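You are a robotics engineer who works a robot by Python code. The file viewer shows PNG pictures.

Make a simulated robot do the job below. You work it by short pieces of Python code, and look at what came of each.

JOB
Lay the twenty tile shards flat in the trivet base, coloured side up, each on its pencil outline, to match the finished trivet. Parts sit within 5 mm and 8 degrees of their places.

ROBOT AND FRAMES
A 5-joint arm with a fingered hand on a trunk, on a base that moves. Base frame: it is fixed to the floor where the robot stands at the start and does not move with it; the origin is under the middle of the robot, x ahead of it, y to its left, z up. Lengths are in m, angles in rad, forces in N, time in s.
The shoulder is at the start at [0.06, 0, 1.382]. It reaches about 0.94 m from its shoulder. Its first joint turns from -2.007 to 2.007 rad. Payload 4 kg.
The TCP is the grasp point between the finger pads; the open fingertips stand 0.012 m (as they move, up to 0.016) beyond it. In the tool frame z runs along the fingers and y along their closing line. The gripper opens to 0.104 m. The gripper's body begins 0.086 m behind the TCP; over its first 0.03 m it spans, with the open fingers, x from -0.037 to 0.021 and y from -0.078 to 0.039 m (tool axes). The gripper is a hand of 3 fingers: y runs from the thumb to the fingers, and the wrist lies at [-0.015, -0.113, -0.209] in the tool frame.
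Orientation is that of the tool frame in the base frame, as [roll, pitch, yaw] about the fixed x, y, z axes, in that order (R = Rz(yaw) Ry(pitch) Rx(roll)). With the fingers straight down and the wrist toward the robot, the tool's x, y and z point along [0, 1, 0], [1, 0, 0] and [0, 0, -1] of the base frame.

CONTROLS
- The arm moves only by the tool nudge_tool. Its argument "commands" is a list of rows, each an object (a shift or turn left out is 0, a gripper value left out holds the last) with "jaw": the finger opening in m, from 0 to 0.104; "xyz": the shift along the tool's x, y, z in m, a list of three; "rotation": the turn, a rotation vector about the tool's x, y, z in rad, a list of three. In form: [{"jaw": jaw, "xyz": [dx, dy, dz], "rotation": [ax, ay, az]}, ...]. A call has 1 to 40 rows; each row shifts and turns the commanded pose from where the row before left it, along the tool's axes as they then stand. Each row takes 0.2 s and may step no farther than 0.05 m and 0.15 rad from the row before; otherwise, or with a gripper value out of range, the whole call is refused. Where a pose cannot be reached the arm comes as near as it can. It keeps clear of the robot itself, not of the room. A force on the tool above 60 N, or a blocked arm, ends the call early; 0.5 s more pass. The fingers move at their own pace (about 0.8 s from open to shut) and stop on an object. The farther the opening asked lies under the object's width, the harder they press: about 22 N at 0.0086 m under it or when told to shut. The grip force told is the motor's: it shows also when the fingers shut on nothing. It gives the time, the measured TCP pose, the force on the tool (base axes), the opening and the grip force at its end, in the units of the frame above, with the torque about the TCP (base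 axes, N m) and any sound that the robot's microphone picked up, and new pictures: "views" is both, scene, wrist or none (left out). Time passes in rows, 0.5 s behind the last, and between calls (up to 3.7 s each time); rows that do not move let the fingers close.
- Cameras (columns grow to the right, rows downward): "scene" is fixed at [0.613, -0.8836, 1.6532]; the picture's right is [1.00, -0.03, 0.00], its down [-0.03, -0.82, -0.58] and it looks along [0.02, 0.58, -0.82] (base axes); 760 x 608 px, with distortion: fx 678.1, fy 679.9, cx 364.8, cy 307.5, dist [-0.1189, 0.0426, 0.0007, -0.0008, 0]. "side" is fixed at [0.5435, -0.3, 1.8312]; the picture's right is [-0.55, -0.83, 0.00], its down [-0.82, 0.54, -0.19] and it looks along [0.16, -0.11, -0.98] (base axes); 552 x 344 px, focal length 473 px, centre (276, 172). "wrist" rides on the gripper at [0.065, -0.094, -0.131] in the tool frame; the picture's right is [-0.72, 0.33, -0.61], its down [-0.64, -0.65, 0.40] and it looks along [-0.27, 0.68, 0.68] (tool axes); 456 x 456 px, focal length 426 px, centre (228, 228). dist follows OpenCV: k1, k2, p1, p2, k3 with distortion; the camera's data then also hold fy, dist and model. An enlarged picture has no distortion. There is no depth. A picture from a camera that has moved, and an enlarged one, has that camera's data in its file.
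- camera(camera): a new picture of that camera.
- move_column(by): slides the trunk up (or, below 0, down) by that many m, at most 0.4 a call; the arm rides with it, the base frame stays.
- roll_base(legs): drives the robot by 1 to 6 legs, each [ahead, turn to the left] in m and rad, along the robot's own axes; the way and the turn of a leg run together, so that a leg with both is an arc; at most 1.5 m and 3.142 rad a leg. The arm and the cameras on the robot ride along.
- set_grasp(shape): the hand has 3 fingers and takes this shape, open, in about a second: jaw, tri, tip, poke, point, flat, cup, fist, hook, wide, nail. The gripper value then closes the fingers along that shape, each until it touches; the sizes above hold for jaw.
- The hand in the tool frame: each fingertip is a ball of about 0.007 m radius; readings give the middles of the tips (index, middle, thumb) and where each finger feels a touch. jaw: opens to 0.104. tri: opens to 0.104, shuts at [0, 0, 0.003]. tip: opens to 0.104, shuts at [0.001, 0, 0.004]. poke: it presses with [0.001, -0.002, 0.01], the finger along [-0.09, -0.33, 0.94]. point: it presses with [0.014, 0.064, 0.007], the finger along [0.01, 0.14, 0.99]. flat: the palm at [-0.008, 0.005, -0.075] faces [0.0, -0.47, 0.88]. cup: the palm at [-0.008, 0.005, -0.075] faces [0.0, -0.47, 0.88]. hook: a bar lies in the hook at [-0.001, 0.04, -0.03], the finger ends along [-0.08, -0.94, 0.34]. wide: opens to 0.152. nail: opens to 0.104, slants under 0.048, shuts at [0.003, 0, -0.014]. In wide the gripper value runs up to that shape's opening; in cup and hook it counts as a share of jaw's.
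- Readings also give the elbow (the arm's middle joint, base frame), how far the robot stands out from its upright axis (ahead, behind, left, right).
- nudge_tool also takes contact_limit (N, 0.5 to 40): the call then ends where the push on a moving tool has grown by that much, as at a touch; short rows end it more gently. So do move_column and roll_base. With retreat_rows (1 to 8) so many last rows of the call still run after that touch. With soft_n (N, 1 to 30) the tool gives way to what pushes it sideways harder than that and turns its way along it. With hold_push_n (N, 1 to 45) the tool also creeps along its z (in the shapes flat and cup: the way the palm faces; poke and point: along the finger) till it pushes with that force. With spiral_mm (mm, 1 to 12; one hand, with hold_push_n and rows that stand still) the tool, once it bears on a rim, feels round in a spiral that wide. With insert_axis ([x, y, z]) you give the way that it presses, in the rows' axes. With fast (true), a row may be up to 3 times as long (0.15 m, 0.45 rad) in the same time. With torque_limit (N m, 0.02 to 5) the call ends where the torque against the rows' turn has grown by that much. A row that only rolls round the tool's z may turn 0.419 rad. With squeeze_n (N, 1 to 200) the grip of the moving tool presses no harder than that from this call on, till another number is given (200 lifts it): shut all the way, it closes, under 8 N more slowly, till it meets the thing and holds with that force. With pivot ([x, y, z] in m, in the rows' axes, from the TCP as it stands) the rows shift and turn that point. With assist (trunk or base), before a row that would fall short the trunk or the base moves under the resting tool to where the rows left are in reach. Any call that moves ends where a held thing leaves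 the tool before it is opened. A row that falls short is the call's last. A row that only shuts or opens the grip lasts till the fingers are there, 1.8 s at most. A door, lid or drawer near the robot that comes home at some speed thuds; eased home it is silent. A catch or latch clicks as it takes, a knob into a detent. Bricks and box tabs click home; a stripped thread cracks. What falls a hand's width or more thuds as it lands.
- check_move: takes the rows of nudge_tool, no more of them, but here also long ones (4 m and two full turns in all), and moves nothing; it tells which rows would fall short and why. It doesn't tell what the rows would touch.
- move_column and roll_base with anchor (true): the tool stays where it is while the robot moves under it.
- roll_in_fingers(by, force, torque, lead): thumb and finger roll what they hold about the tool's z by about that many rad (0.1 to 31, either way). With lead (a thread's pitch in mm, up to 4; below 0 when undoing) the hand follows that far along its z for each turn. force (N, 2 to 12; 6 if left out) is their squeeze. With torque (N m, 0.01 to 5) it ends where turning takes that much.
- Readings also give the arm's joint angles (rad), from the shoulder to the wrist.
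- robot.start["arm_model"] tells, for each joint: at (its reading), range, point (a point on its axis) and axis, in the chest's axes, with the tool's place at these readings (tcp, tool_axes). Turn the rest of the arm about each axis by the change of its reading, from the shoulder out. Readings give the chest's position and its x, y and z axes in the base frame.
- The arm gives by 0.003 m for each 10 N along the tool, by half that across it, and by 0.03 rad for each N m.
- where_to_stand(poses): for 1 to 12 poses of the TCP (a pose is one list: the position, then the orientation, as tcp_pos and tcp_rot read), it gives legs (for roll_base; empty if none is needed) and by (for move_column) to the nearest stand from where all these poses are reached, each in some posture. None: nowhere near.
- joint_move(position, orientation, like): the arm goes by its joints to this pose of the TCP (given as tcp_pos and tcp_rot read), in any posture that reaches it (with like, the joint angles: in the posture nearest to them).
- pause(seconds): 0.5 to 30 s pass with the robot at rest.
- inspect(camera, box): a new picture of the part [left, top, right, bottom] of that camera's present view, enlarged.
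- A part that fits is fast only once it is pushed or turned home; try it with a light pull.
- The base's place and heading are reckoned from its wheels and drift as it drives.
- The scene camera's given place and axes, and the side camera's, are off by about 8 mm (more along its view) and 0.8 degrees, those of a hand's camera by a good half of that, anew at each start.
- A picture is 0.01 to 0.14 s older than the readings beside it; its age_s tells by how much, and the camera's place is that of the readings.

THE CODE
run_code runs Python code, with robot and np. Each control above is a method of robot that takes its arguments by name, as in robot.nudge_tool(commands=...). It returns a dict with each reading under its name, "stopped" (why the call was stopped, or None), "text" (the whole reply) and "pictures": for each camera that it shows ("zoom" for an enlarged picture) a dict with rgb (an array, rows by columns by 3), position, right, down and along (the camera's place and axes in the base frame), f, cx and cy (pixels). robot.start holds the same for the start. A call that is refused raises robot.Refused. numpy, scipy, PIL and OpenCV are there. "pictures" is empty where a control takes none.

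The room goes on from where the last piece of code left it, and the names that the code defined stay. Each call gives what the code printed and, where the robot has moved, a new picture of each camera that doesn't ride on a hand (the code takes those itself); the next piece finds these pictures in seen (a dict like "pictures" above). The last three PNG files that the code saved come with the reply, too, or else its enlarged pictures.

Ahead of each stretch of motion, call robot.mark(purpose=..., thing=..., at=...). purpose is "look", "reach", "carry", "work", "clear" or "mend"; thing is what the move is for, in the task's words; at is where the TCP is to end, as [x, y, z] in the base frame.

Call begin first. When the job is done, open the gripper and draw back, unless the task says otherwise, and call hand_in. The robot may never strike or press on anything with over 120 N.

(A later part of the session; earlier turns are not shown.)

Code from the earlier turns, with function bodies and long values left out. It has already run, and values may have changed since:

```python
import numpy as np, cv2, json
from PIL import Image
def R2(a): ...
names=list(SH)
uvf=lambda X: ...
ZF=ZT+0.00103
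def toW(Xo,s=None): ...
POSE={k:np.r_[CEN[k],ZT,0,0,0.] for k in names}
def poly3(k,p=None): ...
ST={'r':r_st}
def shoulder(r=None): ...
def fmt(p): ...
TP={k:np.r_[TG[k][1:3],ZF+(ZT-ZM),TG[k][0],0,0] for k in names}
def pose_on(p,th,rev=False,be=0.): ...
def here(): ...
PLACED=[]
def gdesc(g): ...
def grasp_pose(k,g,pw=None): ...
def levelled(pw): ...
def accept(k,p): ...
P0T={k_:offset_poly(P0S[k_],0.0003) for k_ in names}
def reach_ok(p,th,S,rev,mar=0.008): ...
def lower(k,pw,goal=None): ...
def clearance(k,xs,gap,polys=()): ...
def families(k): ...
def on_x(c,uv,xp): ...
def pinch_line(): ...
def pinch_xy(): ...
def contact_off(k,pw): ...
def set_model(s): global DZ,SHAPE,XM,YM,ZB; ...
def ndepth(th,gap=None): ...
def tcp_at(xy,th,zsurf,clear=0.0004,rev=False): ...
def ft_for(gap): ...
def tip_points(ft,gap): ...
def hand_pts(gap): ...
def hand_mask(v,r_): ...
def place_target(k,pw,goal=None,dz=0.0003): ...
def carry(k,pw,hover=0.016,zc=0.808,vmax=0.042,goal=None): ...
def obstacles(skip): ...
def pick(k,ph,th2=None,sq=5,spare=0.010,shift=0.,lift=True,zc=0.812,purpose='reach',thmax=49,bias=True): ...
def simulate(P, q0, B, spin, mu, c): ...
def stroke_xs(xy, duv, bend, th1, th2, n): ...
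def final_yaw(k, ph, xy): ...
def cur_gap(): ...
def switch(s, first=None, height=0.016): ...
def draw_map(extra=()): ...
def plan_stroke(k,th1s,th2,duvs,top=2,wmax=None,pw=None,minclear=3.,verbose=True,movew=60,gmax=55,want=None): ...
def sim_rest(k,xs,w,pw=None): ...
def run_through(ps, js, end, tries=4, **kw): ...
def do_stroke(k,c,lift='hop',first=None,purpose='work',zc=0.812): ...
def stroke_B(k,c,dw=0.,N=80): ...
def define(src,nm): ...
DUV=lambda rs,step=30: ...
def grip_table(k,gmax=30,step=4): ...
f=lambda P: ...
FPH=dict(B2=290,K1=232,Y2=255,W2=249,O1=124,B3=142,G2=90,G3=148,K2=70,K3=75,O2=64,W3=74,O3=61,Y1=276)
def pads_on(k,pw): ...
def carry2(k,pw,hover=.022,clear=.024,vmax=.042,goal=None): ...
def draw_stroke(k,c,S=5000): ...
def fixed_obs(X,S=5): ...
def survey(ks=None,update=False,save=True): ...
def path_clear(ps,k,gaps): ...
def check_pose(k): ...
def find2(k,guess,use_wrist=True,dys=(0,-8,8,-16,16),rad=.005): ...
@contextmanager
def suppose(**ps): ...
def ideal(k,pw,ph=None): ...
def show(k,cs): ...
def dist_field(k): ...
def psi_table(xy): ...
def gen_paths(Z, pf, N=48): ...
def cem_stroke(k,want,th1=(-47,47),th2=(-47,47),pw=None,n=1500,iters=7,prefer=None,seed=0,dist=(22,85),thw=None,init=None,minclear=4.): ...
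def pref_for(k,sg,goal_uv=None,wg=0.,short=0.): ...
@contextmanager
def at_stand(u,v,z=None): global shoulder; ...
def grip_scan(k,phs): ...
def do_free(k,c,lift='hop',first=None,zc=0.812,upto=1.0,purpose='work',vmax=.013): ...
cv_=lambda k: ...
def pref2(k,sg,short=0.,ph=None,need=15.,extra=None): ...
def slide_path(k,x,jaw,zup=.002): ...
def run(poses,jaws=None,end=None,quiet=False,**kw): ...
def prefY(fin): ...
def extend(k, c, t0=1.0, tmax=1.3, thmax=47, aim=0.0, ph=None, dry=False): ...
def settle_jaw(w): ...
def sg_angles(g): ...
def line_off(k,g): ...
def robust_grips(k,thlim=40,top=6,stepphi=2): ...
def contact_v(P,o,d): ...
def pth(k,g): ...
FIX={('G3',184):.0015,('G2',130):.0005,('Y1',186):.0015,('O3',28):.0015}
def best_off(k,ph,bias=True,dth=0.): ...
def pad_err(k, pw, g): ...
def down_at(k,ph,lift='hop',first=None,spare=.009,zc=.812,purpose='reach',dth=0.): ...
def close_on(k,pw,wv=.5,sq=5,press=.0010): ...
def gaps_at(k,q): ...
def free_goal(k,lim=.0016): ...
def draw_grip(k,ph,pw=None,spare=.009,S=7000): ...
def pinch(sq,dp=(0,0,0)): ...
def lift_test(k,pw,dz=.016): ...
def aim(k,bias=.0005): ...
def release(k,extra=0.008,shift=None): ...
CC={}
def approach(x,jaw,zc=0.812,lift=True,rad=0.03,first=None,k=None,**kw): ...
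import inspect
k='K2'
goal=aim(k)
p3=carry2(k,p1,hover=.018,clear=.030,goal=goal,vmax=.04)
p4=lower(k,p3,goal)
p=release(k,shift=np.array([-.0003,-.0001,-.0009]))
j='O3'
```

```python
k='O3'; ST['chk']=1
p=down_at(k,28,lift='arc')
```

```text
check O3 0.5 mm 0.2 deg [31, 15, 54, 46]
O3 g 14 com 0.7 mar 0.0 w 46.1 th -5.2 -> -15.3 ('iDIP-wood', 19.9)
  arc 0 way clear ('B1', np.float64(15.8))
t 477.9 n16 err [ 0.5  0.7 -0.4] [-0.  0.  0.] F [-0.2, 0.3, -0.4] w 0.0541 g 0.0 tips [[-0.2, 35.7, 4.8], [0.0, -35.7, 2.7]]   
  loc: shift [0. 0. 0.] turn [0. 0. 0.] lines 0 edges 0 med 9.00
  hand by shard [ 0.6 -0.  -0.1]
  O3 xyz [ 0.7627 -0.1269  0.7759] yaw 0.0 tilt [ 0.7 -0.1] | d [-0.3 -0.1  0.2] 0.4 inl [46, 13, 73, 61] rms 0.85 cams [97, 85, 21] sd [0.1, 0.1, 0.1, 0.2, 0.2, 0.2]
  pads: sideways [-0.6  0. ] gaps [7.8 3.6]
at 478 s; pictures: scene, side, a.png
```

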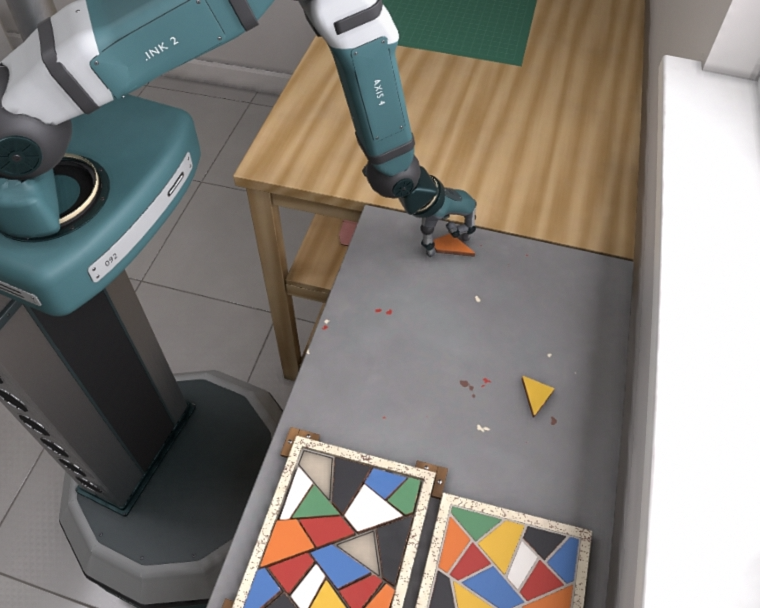

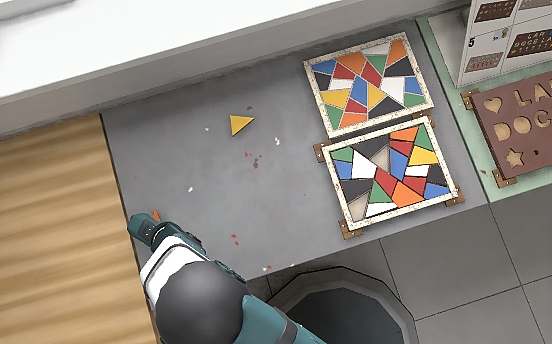

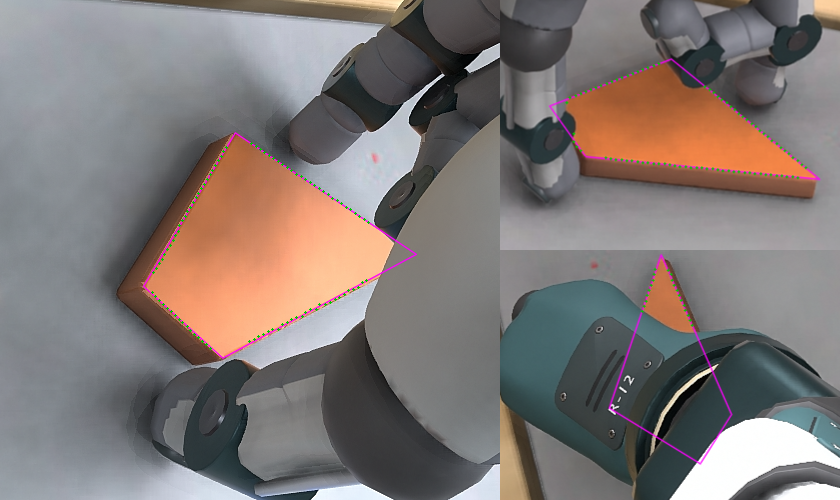

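```python
p=close_on(k,p,wv=.2,press=.0014)
```

```text
pads: sideways [-0.6  0. ] gaps [7.8 3.6]
  trim [-1.4 -0.7 -1.3]
t 479.2 n4 err [ 1.  -0.8  1.5] [-0.  -0.2 -0. ] F [0.7, -0.1, 2.5] w 0.0424 g 4.4 tips [[-0.3, 27.7, 3.5], [0.2, -30.2, 2.4]] touch [[1.2, 26.9, 8.5], None, [2.2, -26.5, 6.7]]  {'mean force': [-0.15, 0.23, 3.85]}
  loc: shift [0. 0. 0.] turn [0. 0. 0.] lines 0 edges 0 med 9.00
  hand by shard [0.6 0.2 1. ]
  O3 xyz [ 0.7627 -0.1269  0.7761] yaw -0.2 tilt [0.8 0.1] | d [-0.  -0.   0.1] -0.2 inl [45, 12, 60, 27] rms 0.92 cams [68, 79, 22] sd [0.1, 0.1, 0.1, 0.2, 0.2, 0.2]
  pads: sideways [-0.1  0.2] gaps [-1.6 -0.5]
  balls in shard frame [[20.5, 12.2, 0.1], [-31.1, -14.3, 1.4]] dist to side [5.3 6.5]
  touches [[19.3, 12.7, -5.0], [-28.6, -11.2, -3.1]] [4.7 2.9]
  touch line off CoM 2.7
  need th -15.2 at -5.2
at 479 s; pictures: scene, side, a.png
```

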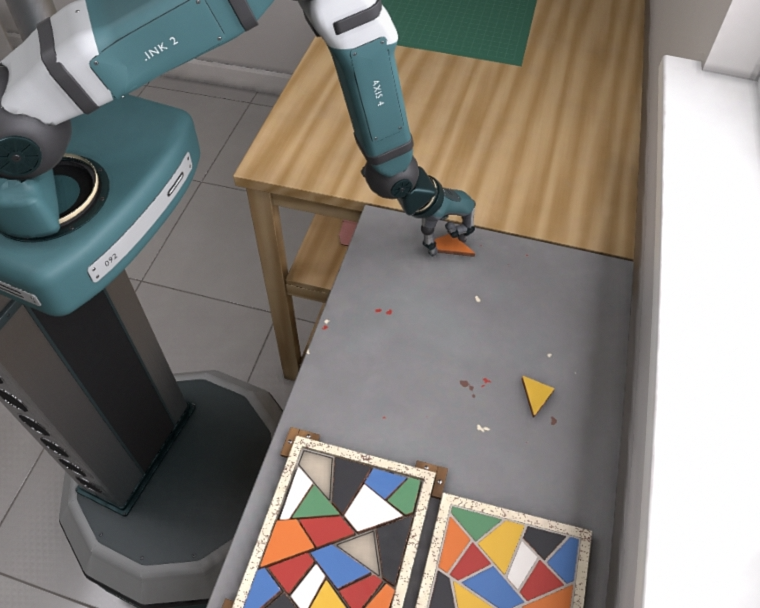

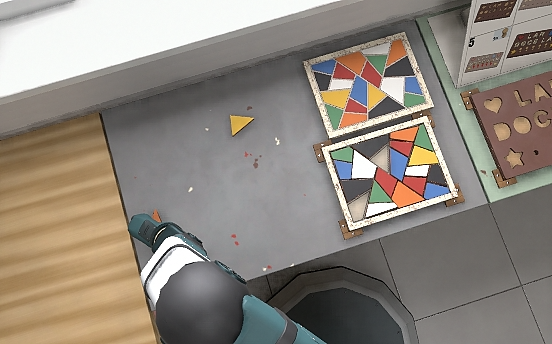

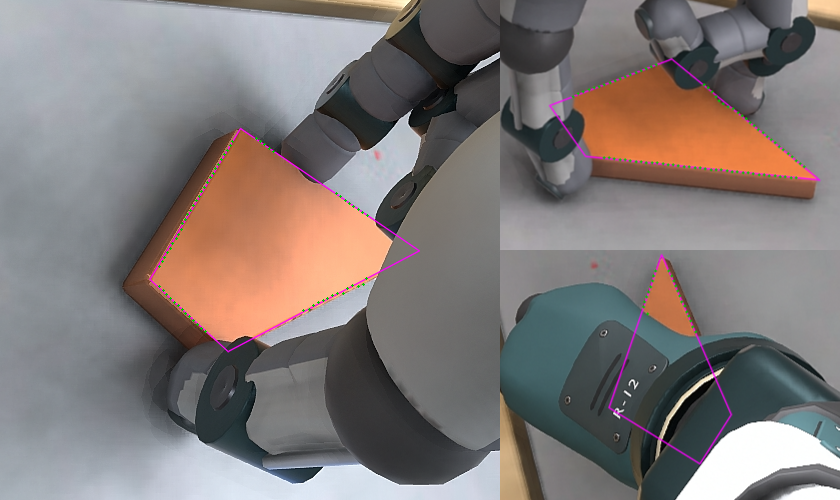

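```python
src=inspect.getsource(lift_test).replace("def lift_test(k,pw,dz=.016):","def lift_test2(k,pw,dz=.016,pre=(.0007,.0009,.001)):").replace("zs=np.array([.05,.12,.21,.33,.5,.72,.9,1.])*dz","zs=np.r_[pre,np.array([.11,.2,.33,.5,.72,.9,1.])*dz]")
define(src,'lift_test2')
p1=lift_test2(k,p,.017)
```

```text
t 481.7 n10 err [ 0.6 -0.9 -1.3] [-0.1  0.  -0. ] F [-0.3, 1.0, -0.5] w 0.0422 g 5.0 tips [[-0.3, 27.7, 3.5], [0.3, -28.9, 3.2]] touch [[-0.6, 22.2, 3.9], None, [1.6, -23.1, 3.2]]  
  loc: shift [0. 0. 0.] turn [0. 0. 0.] lines 0 edges 0 med 9.00
  hand by shard [ 1.6 -0.4 -1.6]
  O3 xyz [ 0.7628 -0.1272  0.7914] yaw -1.4 tilt [1.3 1.2] | d [ 0.1 -0.3 -1.4] -1.2 inl [42, 12, 59, 46] rms 0.76 cams [64, 84, 22] sd [0.1, 0.1, 0.1, 0.2, 0.4, 0.3]
  lowest over mat 14.3
  balls in shard frame [[21.1, 12.2, -0.6], [-28.7, -14.7, -0.8]] dist to side [5.9 4.5]
  touches [[16.5, 9.3, -1.0], [-24.3, -10.7, -0.9]] [ 0.4 -0.9]
  touch line off CoM 1.1
  pads: sideways [-0.3 -1.2] gaps [-1.  -2.4]
at 482 s; pictures: scene, side, a.png
```

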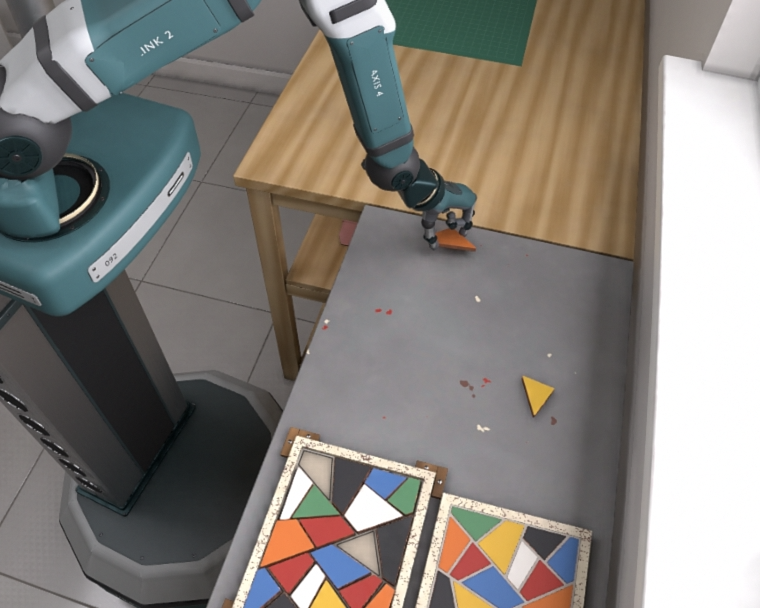

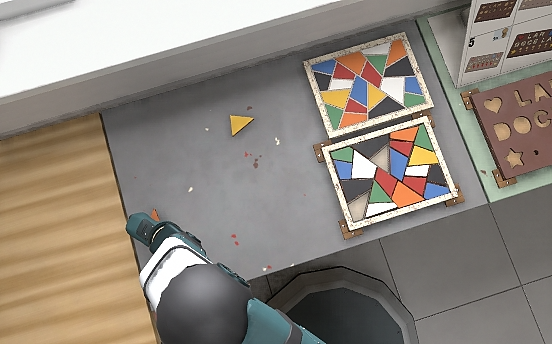

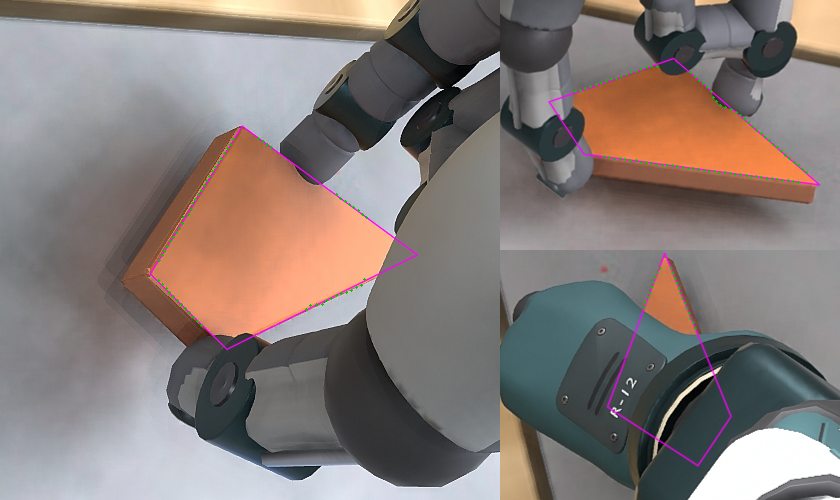

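```python
goal=aim(k); print(uvf(goal[None,:2])); p3=carry2(k,p1,hover=.019,clear=.031,goal=goal,vmax=.042)
```

```text
goal shift [ 0.3 -0.5  0.1] {'K2': np.float64(4.4), 'W2': np.float64(3.6), 'G3': np.float64(3.4), 'rim': np.float64(2.6)}
[[0.50365838 0.07977781]]
  swing -1.7, th -5.2 -> -16.2, z 0.7884 0.8051 0.8010
t 485.5 n17 err [ 1.9  0.  -0.9] [-0.2  0.   0.2] F [0.2, 0.6, -0.5] w 0.0419 g 5.1 tips [[-0.3, 27.7, 3.5], [0.3, -28.9, 3.2]] touch [[-1.1, 22.9, 4.1], None, [2.0, -23.6, 2.6]]  
  loc: shift [ 0.9  0.9 -0.5] turn [-0.04  0.03  0.12] lines 2 edges 85 med 0.62
  O3 xyz [ 0.5492 -0.5277  0.8037] yaw -43.2 tilt [-8.3  0.8] | d [ 0.7  0.6 -0.8] -1.2 inl [27, 14, 53, 43] rms 0.74 cams [68, 76, 10] sd [0.1, 0.2, 0.1, 0.2, 0.7, 0.5]
  lowest over floor 14.3
  balls in shard frame [[19.2, 13.4, 0.7], [-30.0, -14.8, 2.0]] dist to side [5.1 5.7]
  touches [[15.5, 10.2, 0.3], [-26.3, -10.5, 2.3]] [0.2 0.6]
  touch line off CoM 2.3
at 485 s; pictures: scene, side, a.png
```

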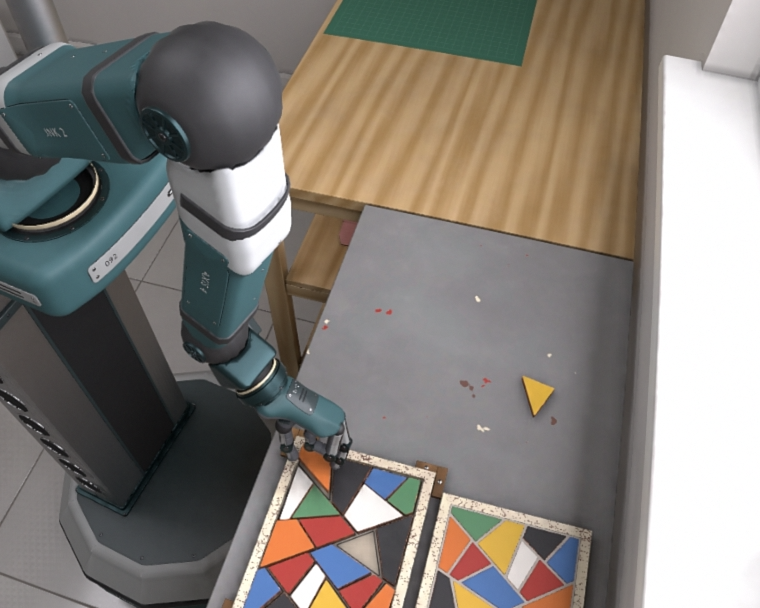

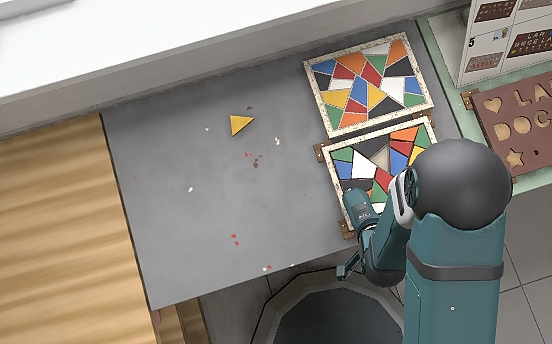

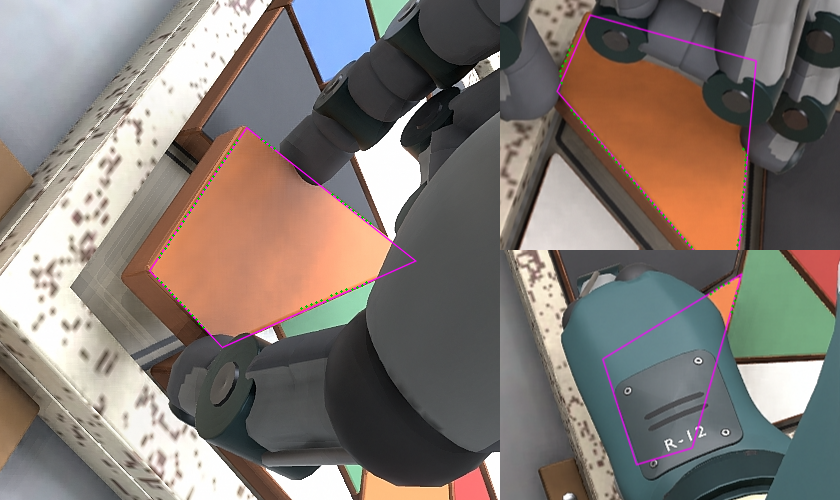

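```python
p4=lower(k,p3,goal); print(gaps_at(k,levelled(p4)[0])); print(np.round((poly3(k,p4)[:,2]-ZF)*1e3,1))
```

```text
swing 8.2 deg, th -16.2 -> -17.4, shift [-0.8 -0.9 -8.7] tips need [9.3 7.2] bottom over floor at release 9.3 mm
t 486.3 n3 err [-0.9  0.4  0.7] [-0.   0.  -0.1] F [-0.5, -0.1, 1.1] w 0.0418 g 4.7 tips [[-0.3, 27.7, 3.5], [0.3, -28.9, 3.2]] touch [[-0.5, 24.4, 6.5], None, [1.8, -22.5, 3.3]]  
  loc: shift [-0.2 -0.1 -1. ] turn [ 0.1   0.04 -0.03] lines 0 edges 85 med 0.50
  O3 xyz [ 0.547  -0.5288  0.7947] yaw -41.9 tilt [-7.5  0.8] | d [-1.5 -0.3 -0.4] -0.1 inl [27, 14, 60, 34] rms 0.89 cams [69, 78, 13] sd [0.1, 0.2, 0.2, 0.2, 0.8, 0.5]
  held: off goal [-1.5 -0.3  0. ] lowest 5.7
{'K2': np.float64(0.005418229413433728), 'W2': np.float64(0.0025589596111919577), 'G3': np.float64(0.0024049362793751583), 'rim': np.float64(0.0018044876454891279)}
[15.4 14.4 17.1 23.1]
at 486 s; pictures: scene, side, a.png
```

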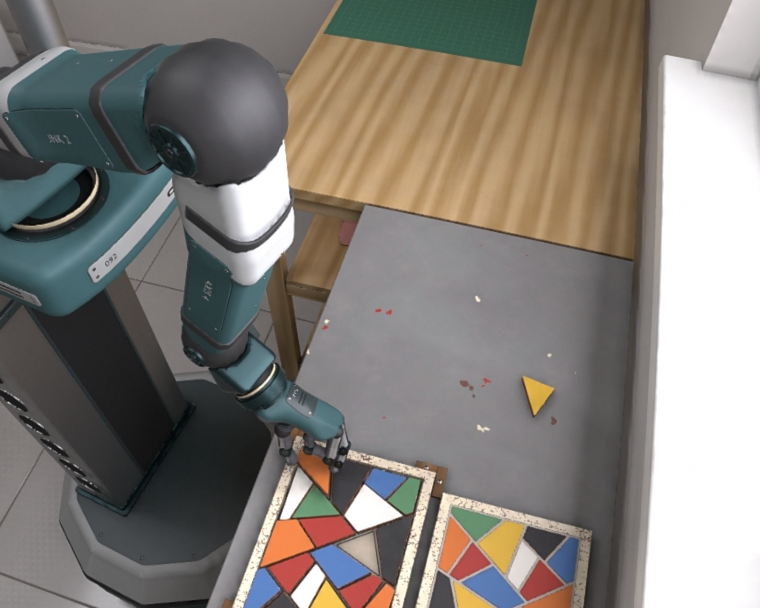

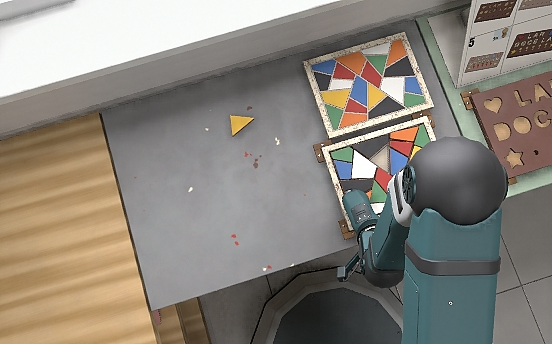

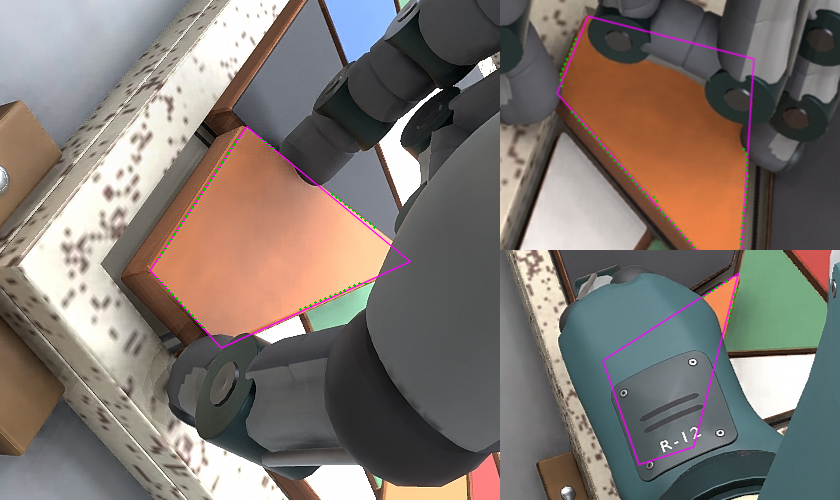

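```python
p=release(k,shift=np.array([.0013,.0002,.0009])); print(p)
```

```text
t 487.8 n3 err [-1.4 -0.4  0.2] [-0.   0.  -0.1] F [0.3, 0.9, 0.2] w 0.0530 g 0.0 tips [[0.3, 32.6, 4.2], [0.0, -35.3, 2.8]]   {'mean force': [0.1, -0.13, -0.01]}
  loc: shift [-1.1 -0.1 -0.7] turn [ 0.05  0.   -0.04] lines 0 edges 94 med 0.62
  O3 xyz [ 0.5476 -0.5294  0.7851] yaw -43.8 tilt [-0.2 -1.3] | d [-0.1 -1.7 -0.5] -1.7 inl [23, 15, 69, 69] rms 0.6 cams [102, 93, 9] sd [0.1, 0.1, 0.1, 0.1, 0.4, 0.4]
  released: off [-0.1 -1.7 -0.5] -1.7 deg
  loc: shift [-0.9 -0.1 -0.8] turn [ 0.09  0.01 -0.02] lines 0 edges 99 med 0.69
  O3 xyz [ 0.5475 -0.5293  0.7853] yaw -43.6 tilt [-0.2 -0.2] | d [-0.1  0.1 -0.3] 0.2 inl [19, 16, 70, 66] rms 0.65 cams [102, 92, 9] sd [0.1, 0.1, 0.1, 0.2, 0.2, 0.2]
[ 0.54754953 -0.52926482  0.78527458 -0.76115522 -0.00318205 -0.00429212]
at 488 s; pictures: scene, side, a.png
```

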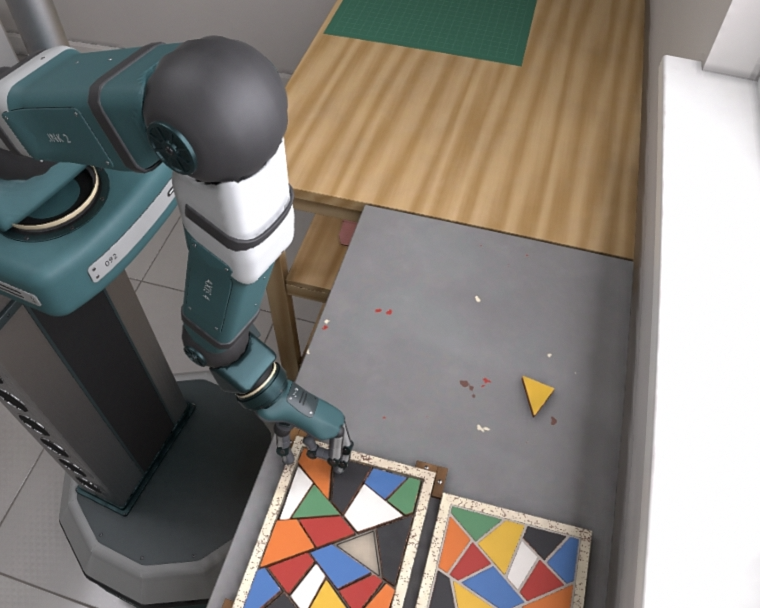

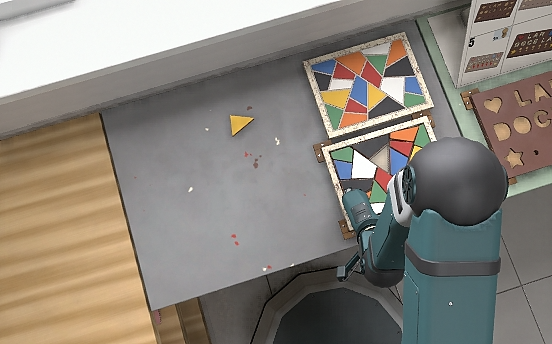

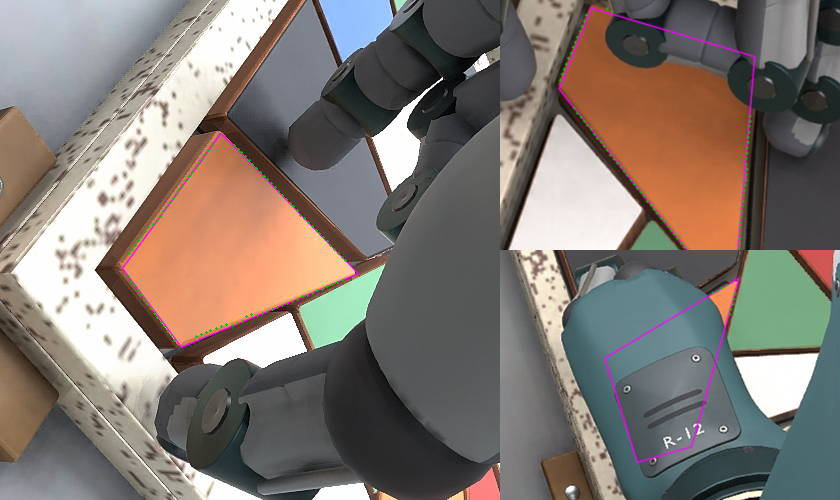

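```python
accept(k,p)
j='Y1'; gap0=ST['gap']; sel=robust_grips(j,thlim=45); ST['gap']=gap0
print(fmt(POSE[j]), fmt(TP[j]), [ (ph,round(ideal(j,POSE[j],ph))) for ph in (186,)])
print(np.round(P0T[j]*1e3,1))
Image.fromarray(np.hstack([draw_grip(j,186),draw_grip(j,186,TP[j])])).save('a.png')
```

```text
O3 placed, off [-0.2 -1.6] mm -1.6 deg 19
   Y1 phi 186 off 1.5 cost 15 worst g 13 wedge 12 angles [ 0. 10.] com 0.6 w 57 mar 0.0 (10, 1) place th 12
   Y1 phi 238 off 2.0 cost 18 worst g 19 wedge 11 angles [15. -5.] com 1.1 w 51 mar 0.0 (0, 12) place th -27
   Y1 phi 152 off -2.5 cost 38 worst g 36 wedge 28 angles [-32. -24.] com 0.8 w 36 mar 12.7 (2, 1) place th 57
   Y1 phi 256 off -1.5 cost 43 worst g 53 wedge 24 angles [ -3. -44.] com 0.8 w 37 mar 13.7 (0, 2) place th -55
   Y1 phi 214 off 4.0 cost 47 worst g 41 wedge 38 angles [39. 38.] com -0.3 w 42 mar 14.4 (0, 1) place th -7
xyz [ 0.8651 -0.4141  0.7758] yaw 66.8 tilt [0. 0.] xyz [ 0.6078 -0.6374  0.7856] yaw 114.0 tilt [0. 0.] [(186, 148)]
[[-37.8  -5.4]
 [ 17.1 -22.7]
 [ 20.7  28. ]]
at 488 s; pictures: a.png
```

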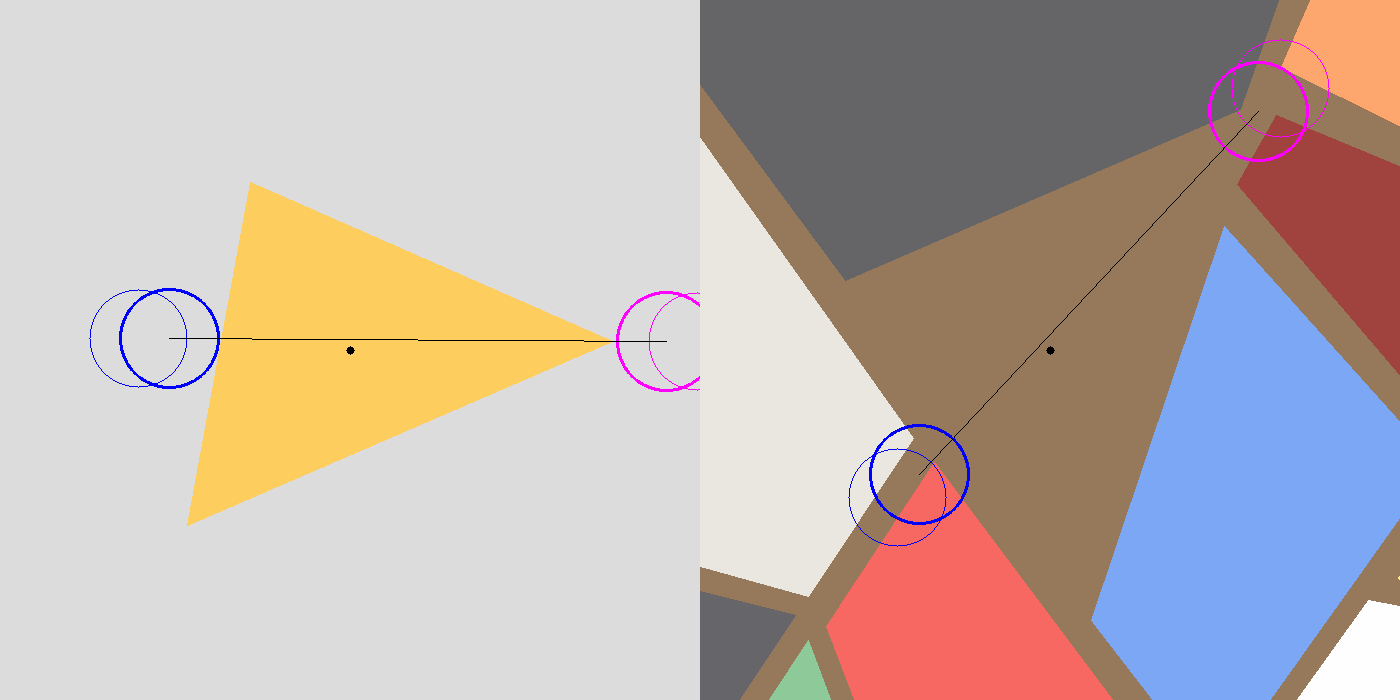

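```python
CC[j]=[c for s in(0,1,2) for c in cem_stroke(j,81,th1=(0,47),th2=(-47,10),seed=s,prefer=pref2(j,1,short=-2,need=20),dist=(30,75),minclear=6)[:1]]
show(j,CC[j])
Image.fromarray(np.hstack([draw_stroke(j,c,S=3500)[120:720,120:700] for c in CC[j]])).save('a.png')
```

```text
Y1 th 14>-10 duv [106.   3.] bend 75 w 45 rot [75. 75. 78. 78. 75. 75. 75. 75. 75.] spread 1.1 score -15 ('iDIP-mat', 18.8) end [0.381 0.371]
  Y1 th 15>-12 duv [102.   2.] bend 66 w 45 rot [76. 75. 79. 76. 76. 76. 76. 76. 75.] spread 1.2 score -15 ('iDIP-mat', 18.6) end [0.377 0.368]
  Y1 th 19>-7 duv [109.  20.] bend 75 w 43 rot [74. 73. 77. 77. 74. 74. 75. 74. 74.] spread 0.9 score -15 ('iDIP-mat', 18.6) end [0.387 0.383]
  Y1 th 16>-8 duv [108.  19.] bend 77 w 41 rot [74. 74. 77. 77. 74. 74. 75. 75. 74.] spread 0.9 score -15 ('iDIP-mat', 19.0) end [0.387 0.383]
  Y1 th 17>-9 duv [114.  12.] bend 69 w 44 rot [75. 74. 77. 76. 75. 74. 75. 75. 74.] spread 1.0 score -15 ('iDIP-mat', 18.7) end [0.389 0.377]
  Y1 th 20>-9 duv [112.   8.] bend 74 w 44 rot [74. 74. 77. 75. 75. 74. 75. 74. 74.] spread 1.0 score -16 ('iDIP-mat', 18.4) end [0.391 0.374]
     -> [0.381 0.371] yaw 142 ideal 141
     -> [0.387 0.383] yaw 141 ideal 140
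     -> [0.389 0.377] yaw 141 ideal 140
at 488 s; pictures: a.png
```

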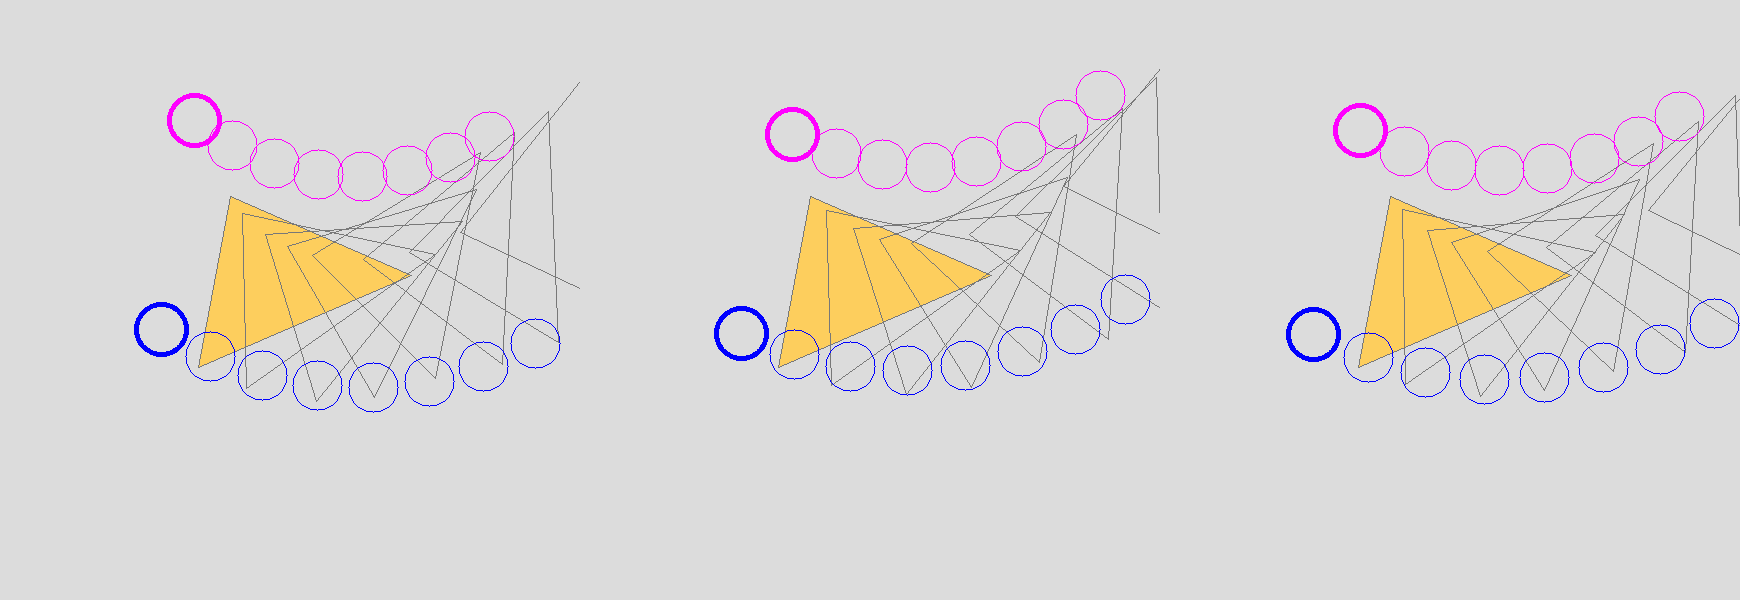

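```python
ex=lambda fin:-np.maximum(0,uvf(fin[:,:2])[:,1]-.335)*400
C2=[c for s in(3,4,5) for c in cem_stroke(j,81,th1=(0,47),th2=(-47,10),seed=s,prefer=pref2(j,1,short=-2,need=20,extra=ex),dist=(30,75),minclear=6)[:1]]
show(j,C2)
Image.fromarray(np.hstack([draw_stroke(j,c,S=3300)[150:750,130:710] for c in C2])).save('a.png')
```

```text
Y1 th 34>-15 duv [118. -46.] bend 35 w 42 rot [75. 72. 77. 72. 77. 75. 75. 75. 75.] spread 1.1 score -19 ('iDIP-mat', 15.9) end [0.397 0.322]
  Y1 th 34>-15 duv [110. -41.] bend 42 w 39 rot [76. 72. 78. 72. 78. 76. 75. 76. 75.] spread 1.1 score -19 ('iDIP-mat', 15.9) end [0.394 0.325]
  Y1 th 36>-13 duv [109. -32.] bend 56 w 45 rot [75. 72. 77. 72. 77. 75. 75. 75. 74.] spread 1.1 score -18 ('iDIP-mat', 15.3) end [0.394 0.332]
  Y1 th 35>-13 duv [109. -33.] bend 52 w 42 rot [75. 72. 77. 72. 77. 75. 75. 75. 75.] spread 1.1 score -18 ('iDIP-mat', 15.6) end [0.396 0.331]
  Y1 th 39>-15 duv [ 91. -36.] bend 71 w 44 rot [77. 73. 80. 73. 79. 77. 76. 77. 76.] spread 1.4 score -18 ('iDIP-mat', 14.5) end [0.377 0.331]
  Y1 th 40>-14 duv [ 94. -37.] bend 68 w 43 rot [76. 72. 79. 73. 79. 76. 76. 76. 76.] spread 1.4 score -18 ('iDIP-mat', 14.3) end [0.381 0.329]
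     -> [0.397 0.322] yaw 142 ideal 139
     -> [0.394 0.332] yaw 142 ideal 139
     -> [0.377 0.331] yaw 143 ideal 141
at 488 s; pictures: a.png
```

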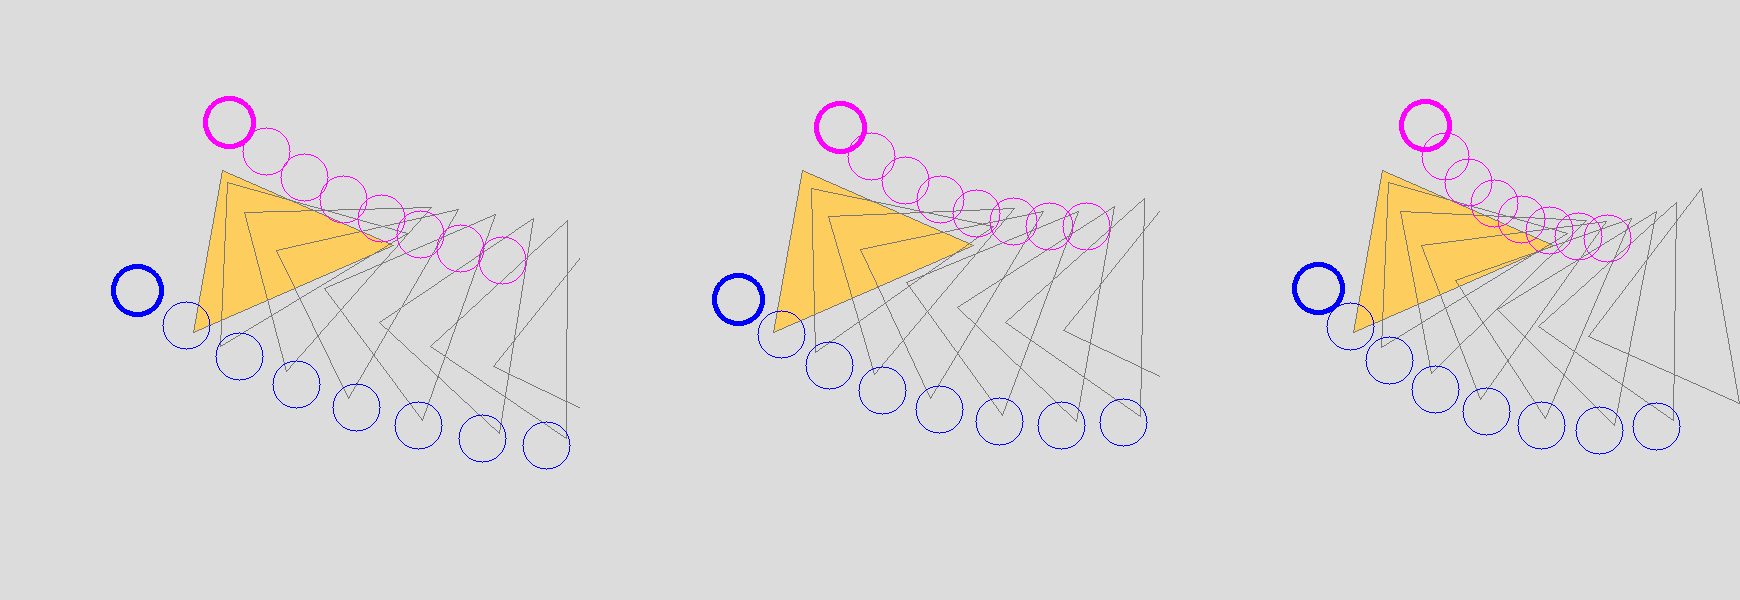

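```python
print(len(PLACED),k,np.round(here(),4),cur_gap())
def margins(j,c):
    gap0=ST['gap']; pw,xs_,mid,dirs=stroke_B(j,c); hl=(c['g']['w']+.0155)/2; B=(np.stack([mid+hl*dirs,mid-hl*dirs],1)*1e3)[:,None]; n=len(B)
    o,m=simulate(P0T[j]*1e3,np.array([[0,0,pw[3]]]),B,np.full((n,1),5*np.radians(abs(c['th2']-c['th1']))/n),.15,.9*cv_(j)); P=P0T[j]*1e3; out=[[],[]]
    for i in range(4,n,8):
        for f in(0,1):
            b=(B[i,0,f]-o[i,0,:2])@R2(o[i,0,2]); best=None
            for a,a2 in zip(P,np.roll(P,-1,0)):
                L=np.linalg.norm(a2-a); t=np.clip((b-a)@(a2-a)/L,0,L); d=np.linalg.norm(b-a-t*(a2-a)/L)
                if best is None or d<best[0]: best=(d,min(t,L-t))
            out[f].append('%4.1f'%best[1] if best[0]<8 else '  - ')
    ST['gap']=gap0; print('th %.0f>%.0f'%(c['th1'],c['th2']),' idx',' '.join(out[0]),'| thumb',' '.join(out[1]))
for c in CC['Y1']+C2: margins('Y1',c)
```

```text
19 O3 [ 0.5432 -0.5178  0.7932 -0.3036  0.    ] 0.05339999999999999
th 14>-10  idx   -    -    -    -    -    -  24.2 22.4 20.9 19.7 | thumb  7.7  8.8  9.3  8.8  7.6  5.6  6.1  7.4  8.6  9.6
th 19>-7  idx   -    -    -    -    -  22.7 21.3 20.3 19.4 18.6 | thumb  7.3  8.7 10.0 10.9 11.0 10.3 11.2 12.1 13.0 13.9
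th 17>-9  idx   -    -    -    -    -  23.9 22.2 21.0 19.9 19.0 | thumb  5.9  7.3  8.5  9.0  8.3  7.3  8.6  9.6 10.6 11.4
th 34>-15  idx   -    -  20.2 25.0 27.6 28.4 27.2 26.3 25.6 25.0 | thumb   -   4.9  3.0  4.8  6.1  7.0  7.7  8.3  8.8  9.2
th 36>-13  idx   -    -  26.0 28.4 26.4 24.9 23.8 22.8 21.9 21.2 | thumb  5.6  4.2  1.9  3.5  4.6  5.5  6.3  7.0  7.6  8.2
th 39>-15  idx   -    -  21.9 25.1 27.2 28.7 27.4 26.3 25.4 24.5 | thumb   -   4.4  2.1  3.3  4.3  5.1  5.9  6.5  7.2  7.8
at 488 s; pictures: none, as the robot has not moved
```

```python
j='Y1'; gapk=ST['gap']
ex=lambda fin:-np.maximum(0,uvf(fin[:,:2])[:,1]-.356)*500
C3=[c for s in(6,7) for c in cem_stroke(j,81,th1=(10,40),th2=(-30,0),seed=s,prefer=pref2(j,1,short=-3,need=20,extra=ex),dist=(48,66),minclear=6,init=np.array([c['z'] for c in CC[j]+C2]))[:2]]
show(j,C3)
for c in C3: margins(j,c)
ST['gap']=gapk
print([(a,np.round(uvf(B).min(0),3),np.round(uvf(B).max(0),3),round(z,3)) for a,B,z in obstacles(None) if a not in names])
```

```text
Y1 th 21>-15 duv [112. -20.] bend 70 w 46 rot [76. 75. 78. 75. 78. 76. 75. 76. 75.] spread 1.2 score -17 ('iDIP-mat', 18.1) end [0.391 0.355]
  Y1 th 11>-16 duv [122. -28.] bend 65 w 45 rot [75. 75. 78. 75. 75. 75. 75. 75. 75.] spread 1.1 score -17 ('iDIP-mat', 17.8) end [0.396 0.355]
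  Y1 th 20>-15 duv [108. -20.] bend 66 w 46 rot [76. 75. 79. 75. 79. 76. 76. 76. 76.] spread 1.3 score -16 ('iDIP-mat', 17.9) end [0.387 0.355]
  Y1 th 21>-15 duv [110. -22.] bend 69 w 46 rot [76. 75. 79. 75. 78. 76. 76. 76. 75.] spread 1.3 score -17 ('iDIP-mat', 18.0) end [0.389 0.354]
     -> [0.391 0.355] yaw 142 ideal 140
     -> [0.396 0.355] yaw 142 ideal 139
     -> [0.387 0.355] yaw 143 ideal 140
     -> [0.389 0.354] yaw 142 ideal 140
th 21>-15  idx   -    -    -    -    -  28.5 26.3 24.7 23.4 22.2 | thumb 13.2 12.3 10.5  7.7  3.9  2.7  3.9  4.9  5.8  6.7
th 11>-16  idx   -    -    -    -    -    -  26.1 28.0 25.8 24.1 | thumb 19.5 18.0 15.9 13.1  9.5  4.8  2.0  3.7  5.0  6.0
th 20>-15  idx   -    -    -    -    -  28.3 27.0 25.3 23.9 22.8 | thumb 13.1 12.5 10.9  8.4  4.8  1.8  3.0  4.0  4.8  5.6
th 21>-15  idx   -    -    -    -    -  28.5 26.3 24.7 23.3 22.2 | thumb 13.7 12.6 10.7  7.8  3.9  1.8  2.9  3.9  4.8  5.6
[('fin', array([0.49 , 0.249]), array([0.748, 0.448]), 0.783), ('base', array([0.465, 0.035]), array([0.724, 0.234]), 0.783), ('cleat', array([0.45 , 0.204]), array([0.493, 0.247]), 0.776), ('cleat', array([0.45 , 0.021]), array([0.494, 0.063]), 0.776)]
at 488 s; pictures: none, as the robot has not moved
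```

```python
gapk=ST['gap']; keep=POSE[j].copy()
for c in CC[j]:
    POSE[j]=c['poses'][-1].copy(); g=best_off(j,186,False); ST['gap']=g['w']; x,xy=grasp_pose(j,g); H=hand_pts(g['w']+.009); R=pose_on(x[:3],x[3]); Q=np.vstack([toW(x[:3]+P@R.T) for P in H.values()])
    print('th %.1f'%np.degrees(x[3]),'max v %.3f max z %.3f'%(uvf(Q)[:,1].max(),Q[:,2].max()),clearance(j,[x],g['w']+.009),reach_ok(x[:3],x[3],shoulder(),0,.003))
POSE[j]=keep; ST['gap']=gapk
```

```text
th 11.2 max v 0.437 max z 1.037 [('iDIP-mat', 19.3), ('tIP-mat', 21.8)] True
th 11.5 max v 0.449 max z 1.037 [('iDIP-mat', 19.2), ('tIP-mat', 21.8)] True
th 11.1 max v 0.442 max z 1.037 [('iDIP-mat', 19.3), ('tIP-mat', 21.8)] True
at 488 s; pictures: none, as the robot has not moved
```

```python
k='Y1'; c=CC[k][2]; ST['chk']=1
p=do_free(k,c,lift='arc'); print(fmt(p), ideal(k,p))
```

```text
check Y1 0.2 mm 0.2 deg [45, 43, 54]
  arc 0 way clear ('base', np.float64(17.5))
t 491.0 n14 err [ 0.1  0.1 -0.9] [-0.1  0.1 -0.1] F [-0.4, 0.8, 0.2] w 0.0437 g 0.1 tips [[0.2, 28.2, 3.4], [0.8, -30.5, 3.2]]   
  loc: shift [ 0.1  0.7 -0.4] turn [ 0. -0. -0.] lines 0 edges 7 med 0.32
t 493.9 n13 err [-2.   0.5  0.4] [ 0.  -0.1 -0.2] F [-0.3, 0.5, 1.4] w 0.0449 g 0.0 tips [[-0.8, 29.6, 4.3], [0.8, -30.5, 3.2]] touch [[2.2, 31.8, 12.0], None, None]  
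  expected xyz [ 0.8659 -0.5048  0.7758] yaw 141.3 tilt [0. 0.]
  loc: shift [0. 0. 0.] turn [0. 0. 0.] lines 0 edges 0 med 9.00
 found Y1 xyz [ 0.8656 -0.5058  0.7758] yaw 143.0 tilt [0.1 0.1] {'n': 138, 'inl': [16, 19, 56], 'rms': 0.51, 'sd': [0.2, 0.1, 0.1, 0.3, 0.2, 0.2]}
xyz [ 0.8656 -0.5058  0.7758] yaw 143.0 tilt [0. 0.] 139.79867737190241
at 494 s; pictures: scene, side, a.png
```

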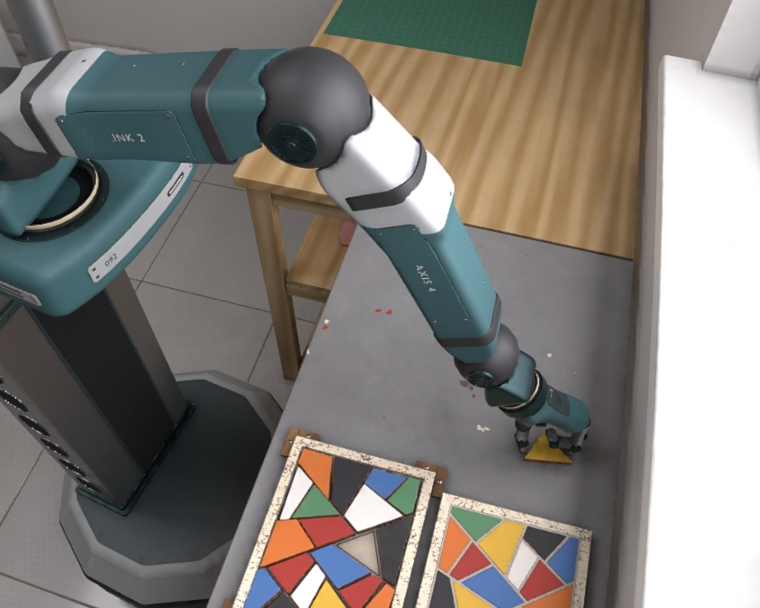

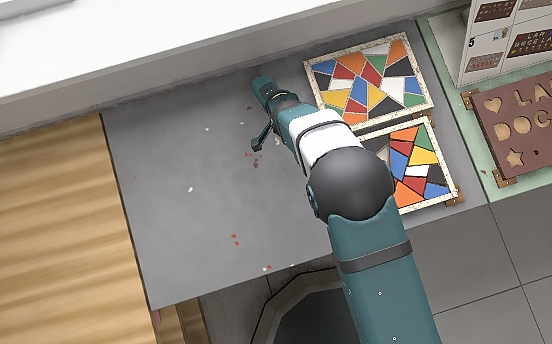

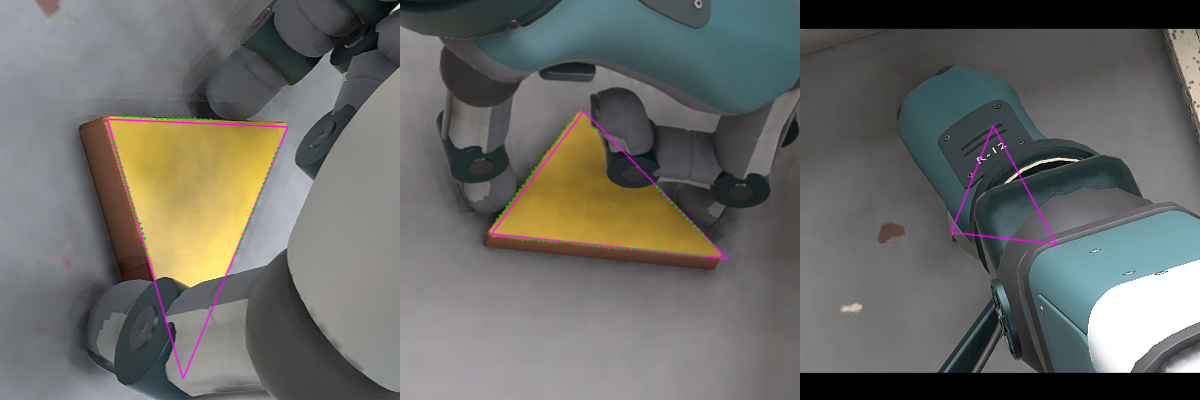

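```python
ST['chk']=0
p=down_at(k,186,lift='slide',first=.066,spare=.010); ST['chk']=1
```

```text
Y1 g 11 com 0.7 mar 0.0 w 57.0 th 9.8 -> 12.3 ('iDIP-mat', 19.8)
  slide clear ('Y1', np.float64(2.3))
t 495.8 n8 err [ 2.1  0.1 -0.2] [ 0.1 -0.  -0. ] F [-1.0, 0.9, -0.4] w 0.0654 g 0.0 tips [[1.3, 41.5, 4.8], [0.0, -40.7, 2.5]]   
  loc: shift [0. 0. 0.] turn [0. 0. 0.] lines 0 edges 0 med 9.00
  hand by shard [ 0.1 -1.5 -2.7]
  Y1 xyz [ 0.8644 -0.5055  0.7755] yaw 143.4 tilt [-0.  -0.1] | d [-1.2  0.3 -0.2] 0.5 inl [18, 36, 52] rms 1.17 cams [83, 42, 20] sd [0.1, 0.1, 0.2, 0.3, 0.2, 0.2]
  pads: sideways [-1.1 -0.9] gaps [9.4 1.9]
at 496 s; pictures: scene, side, a.png
```

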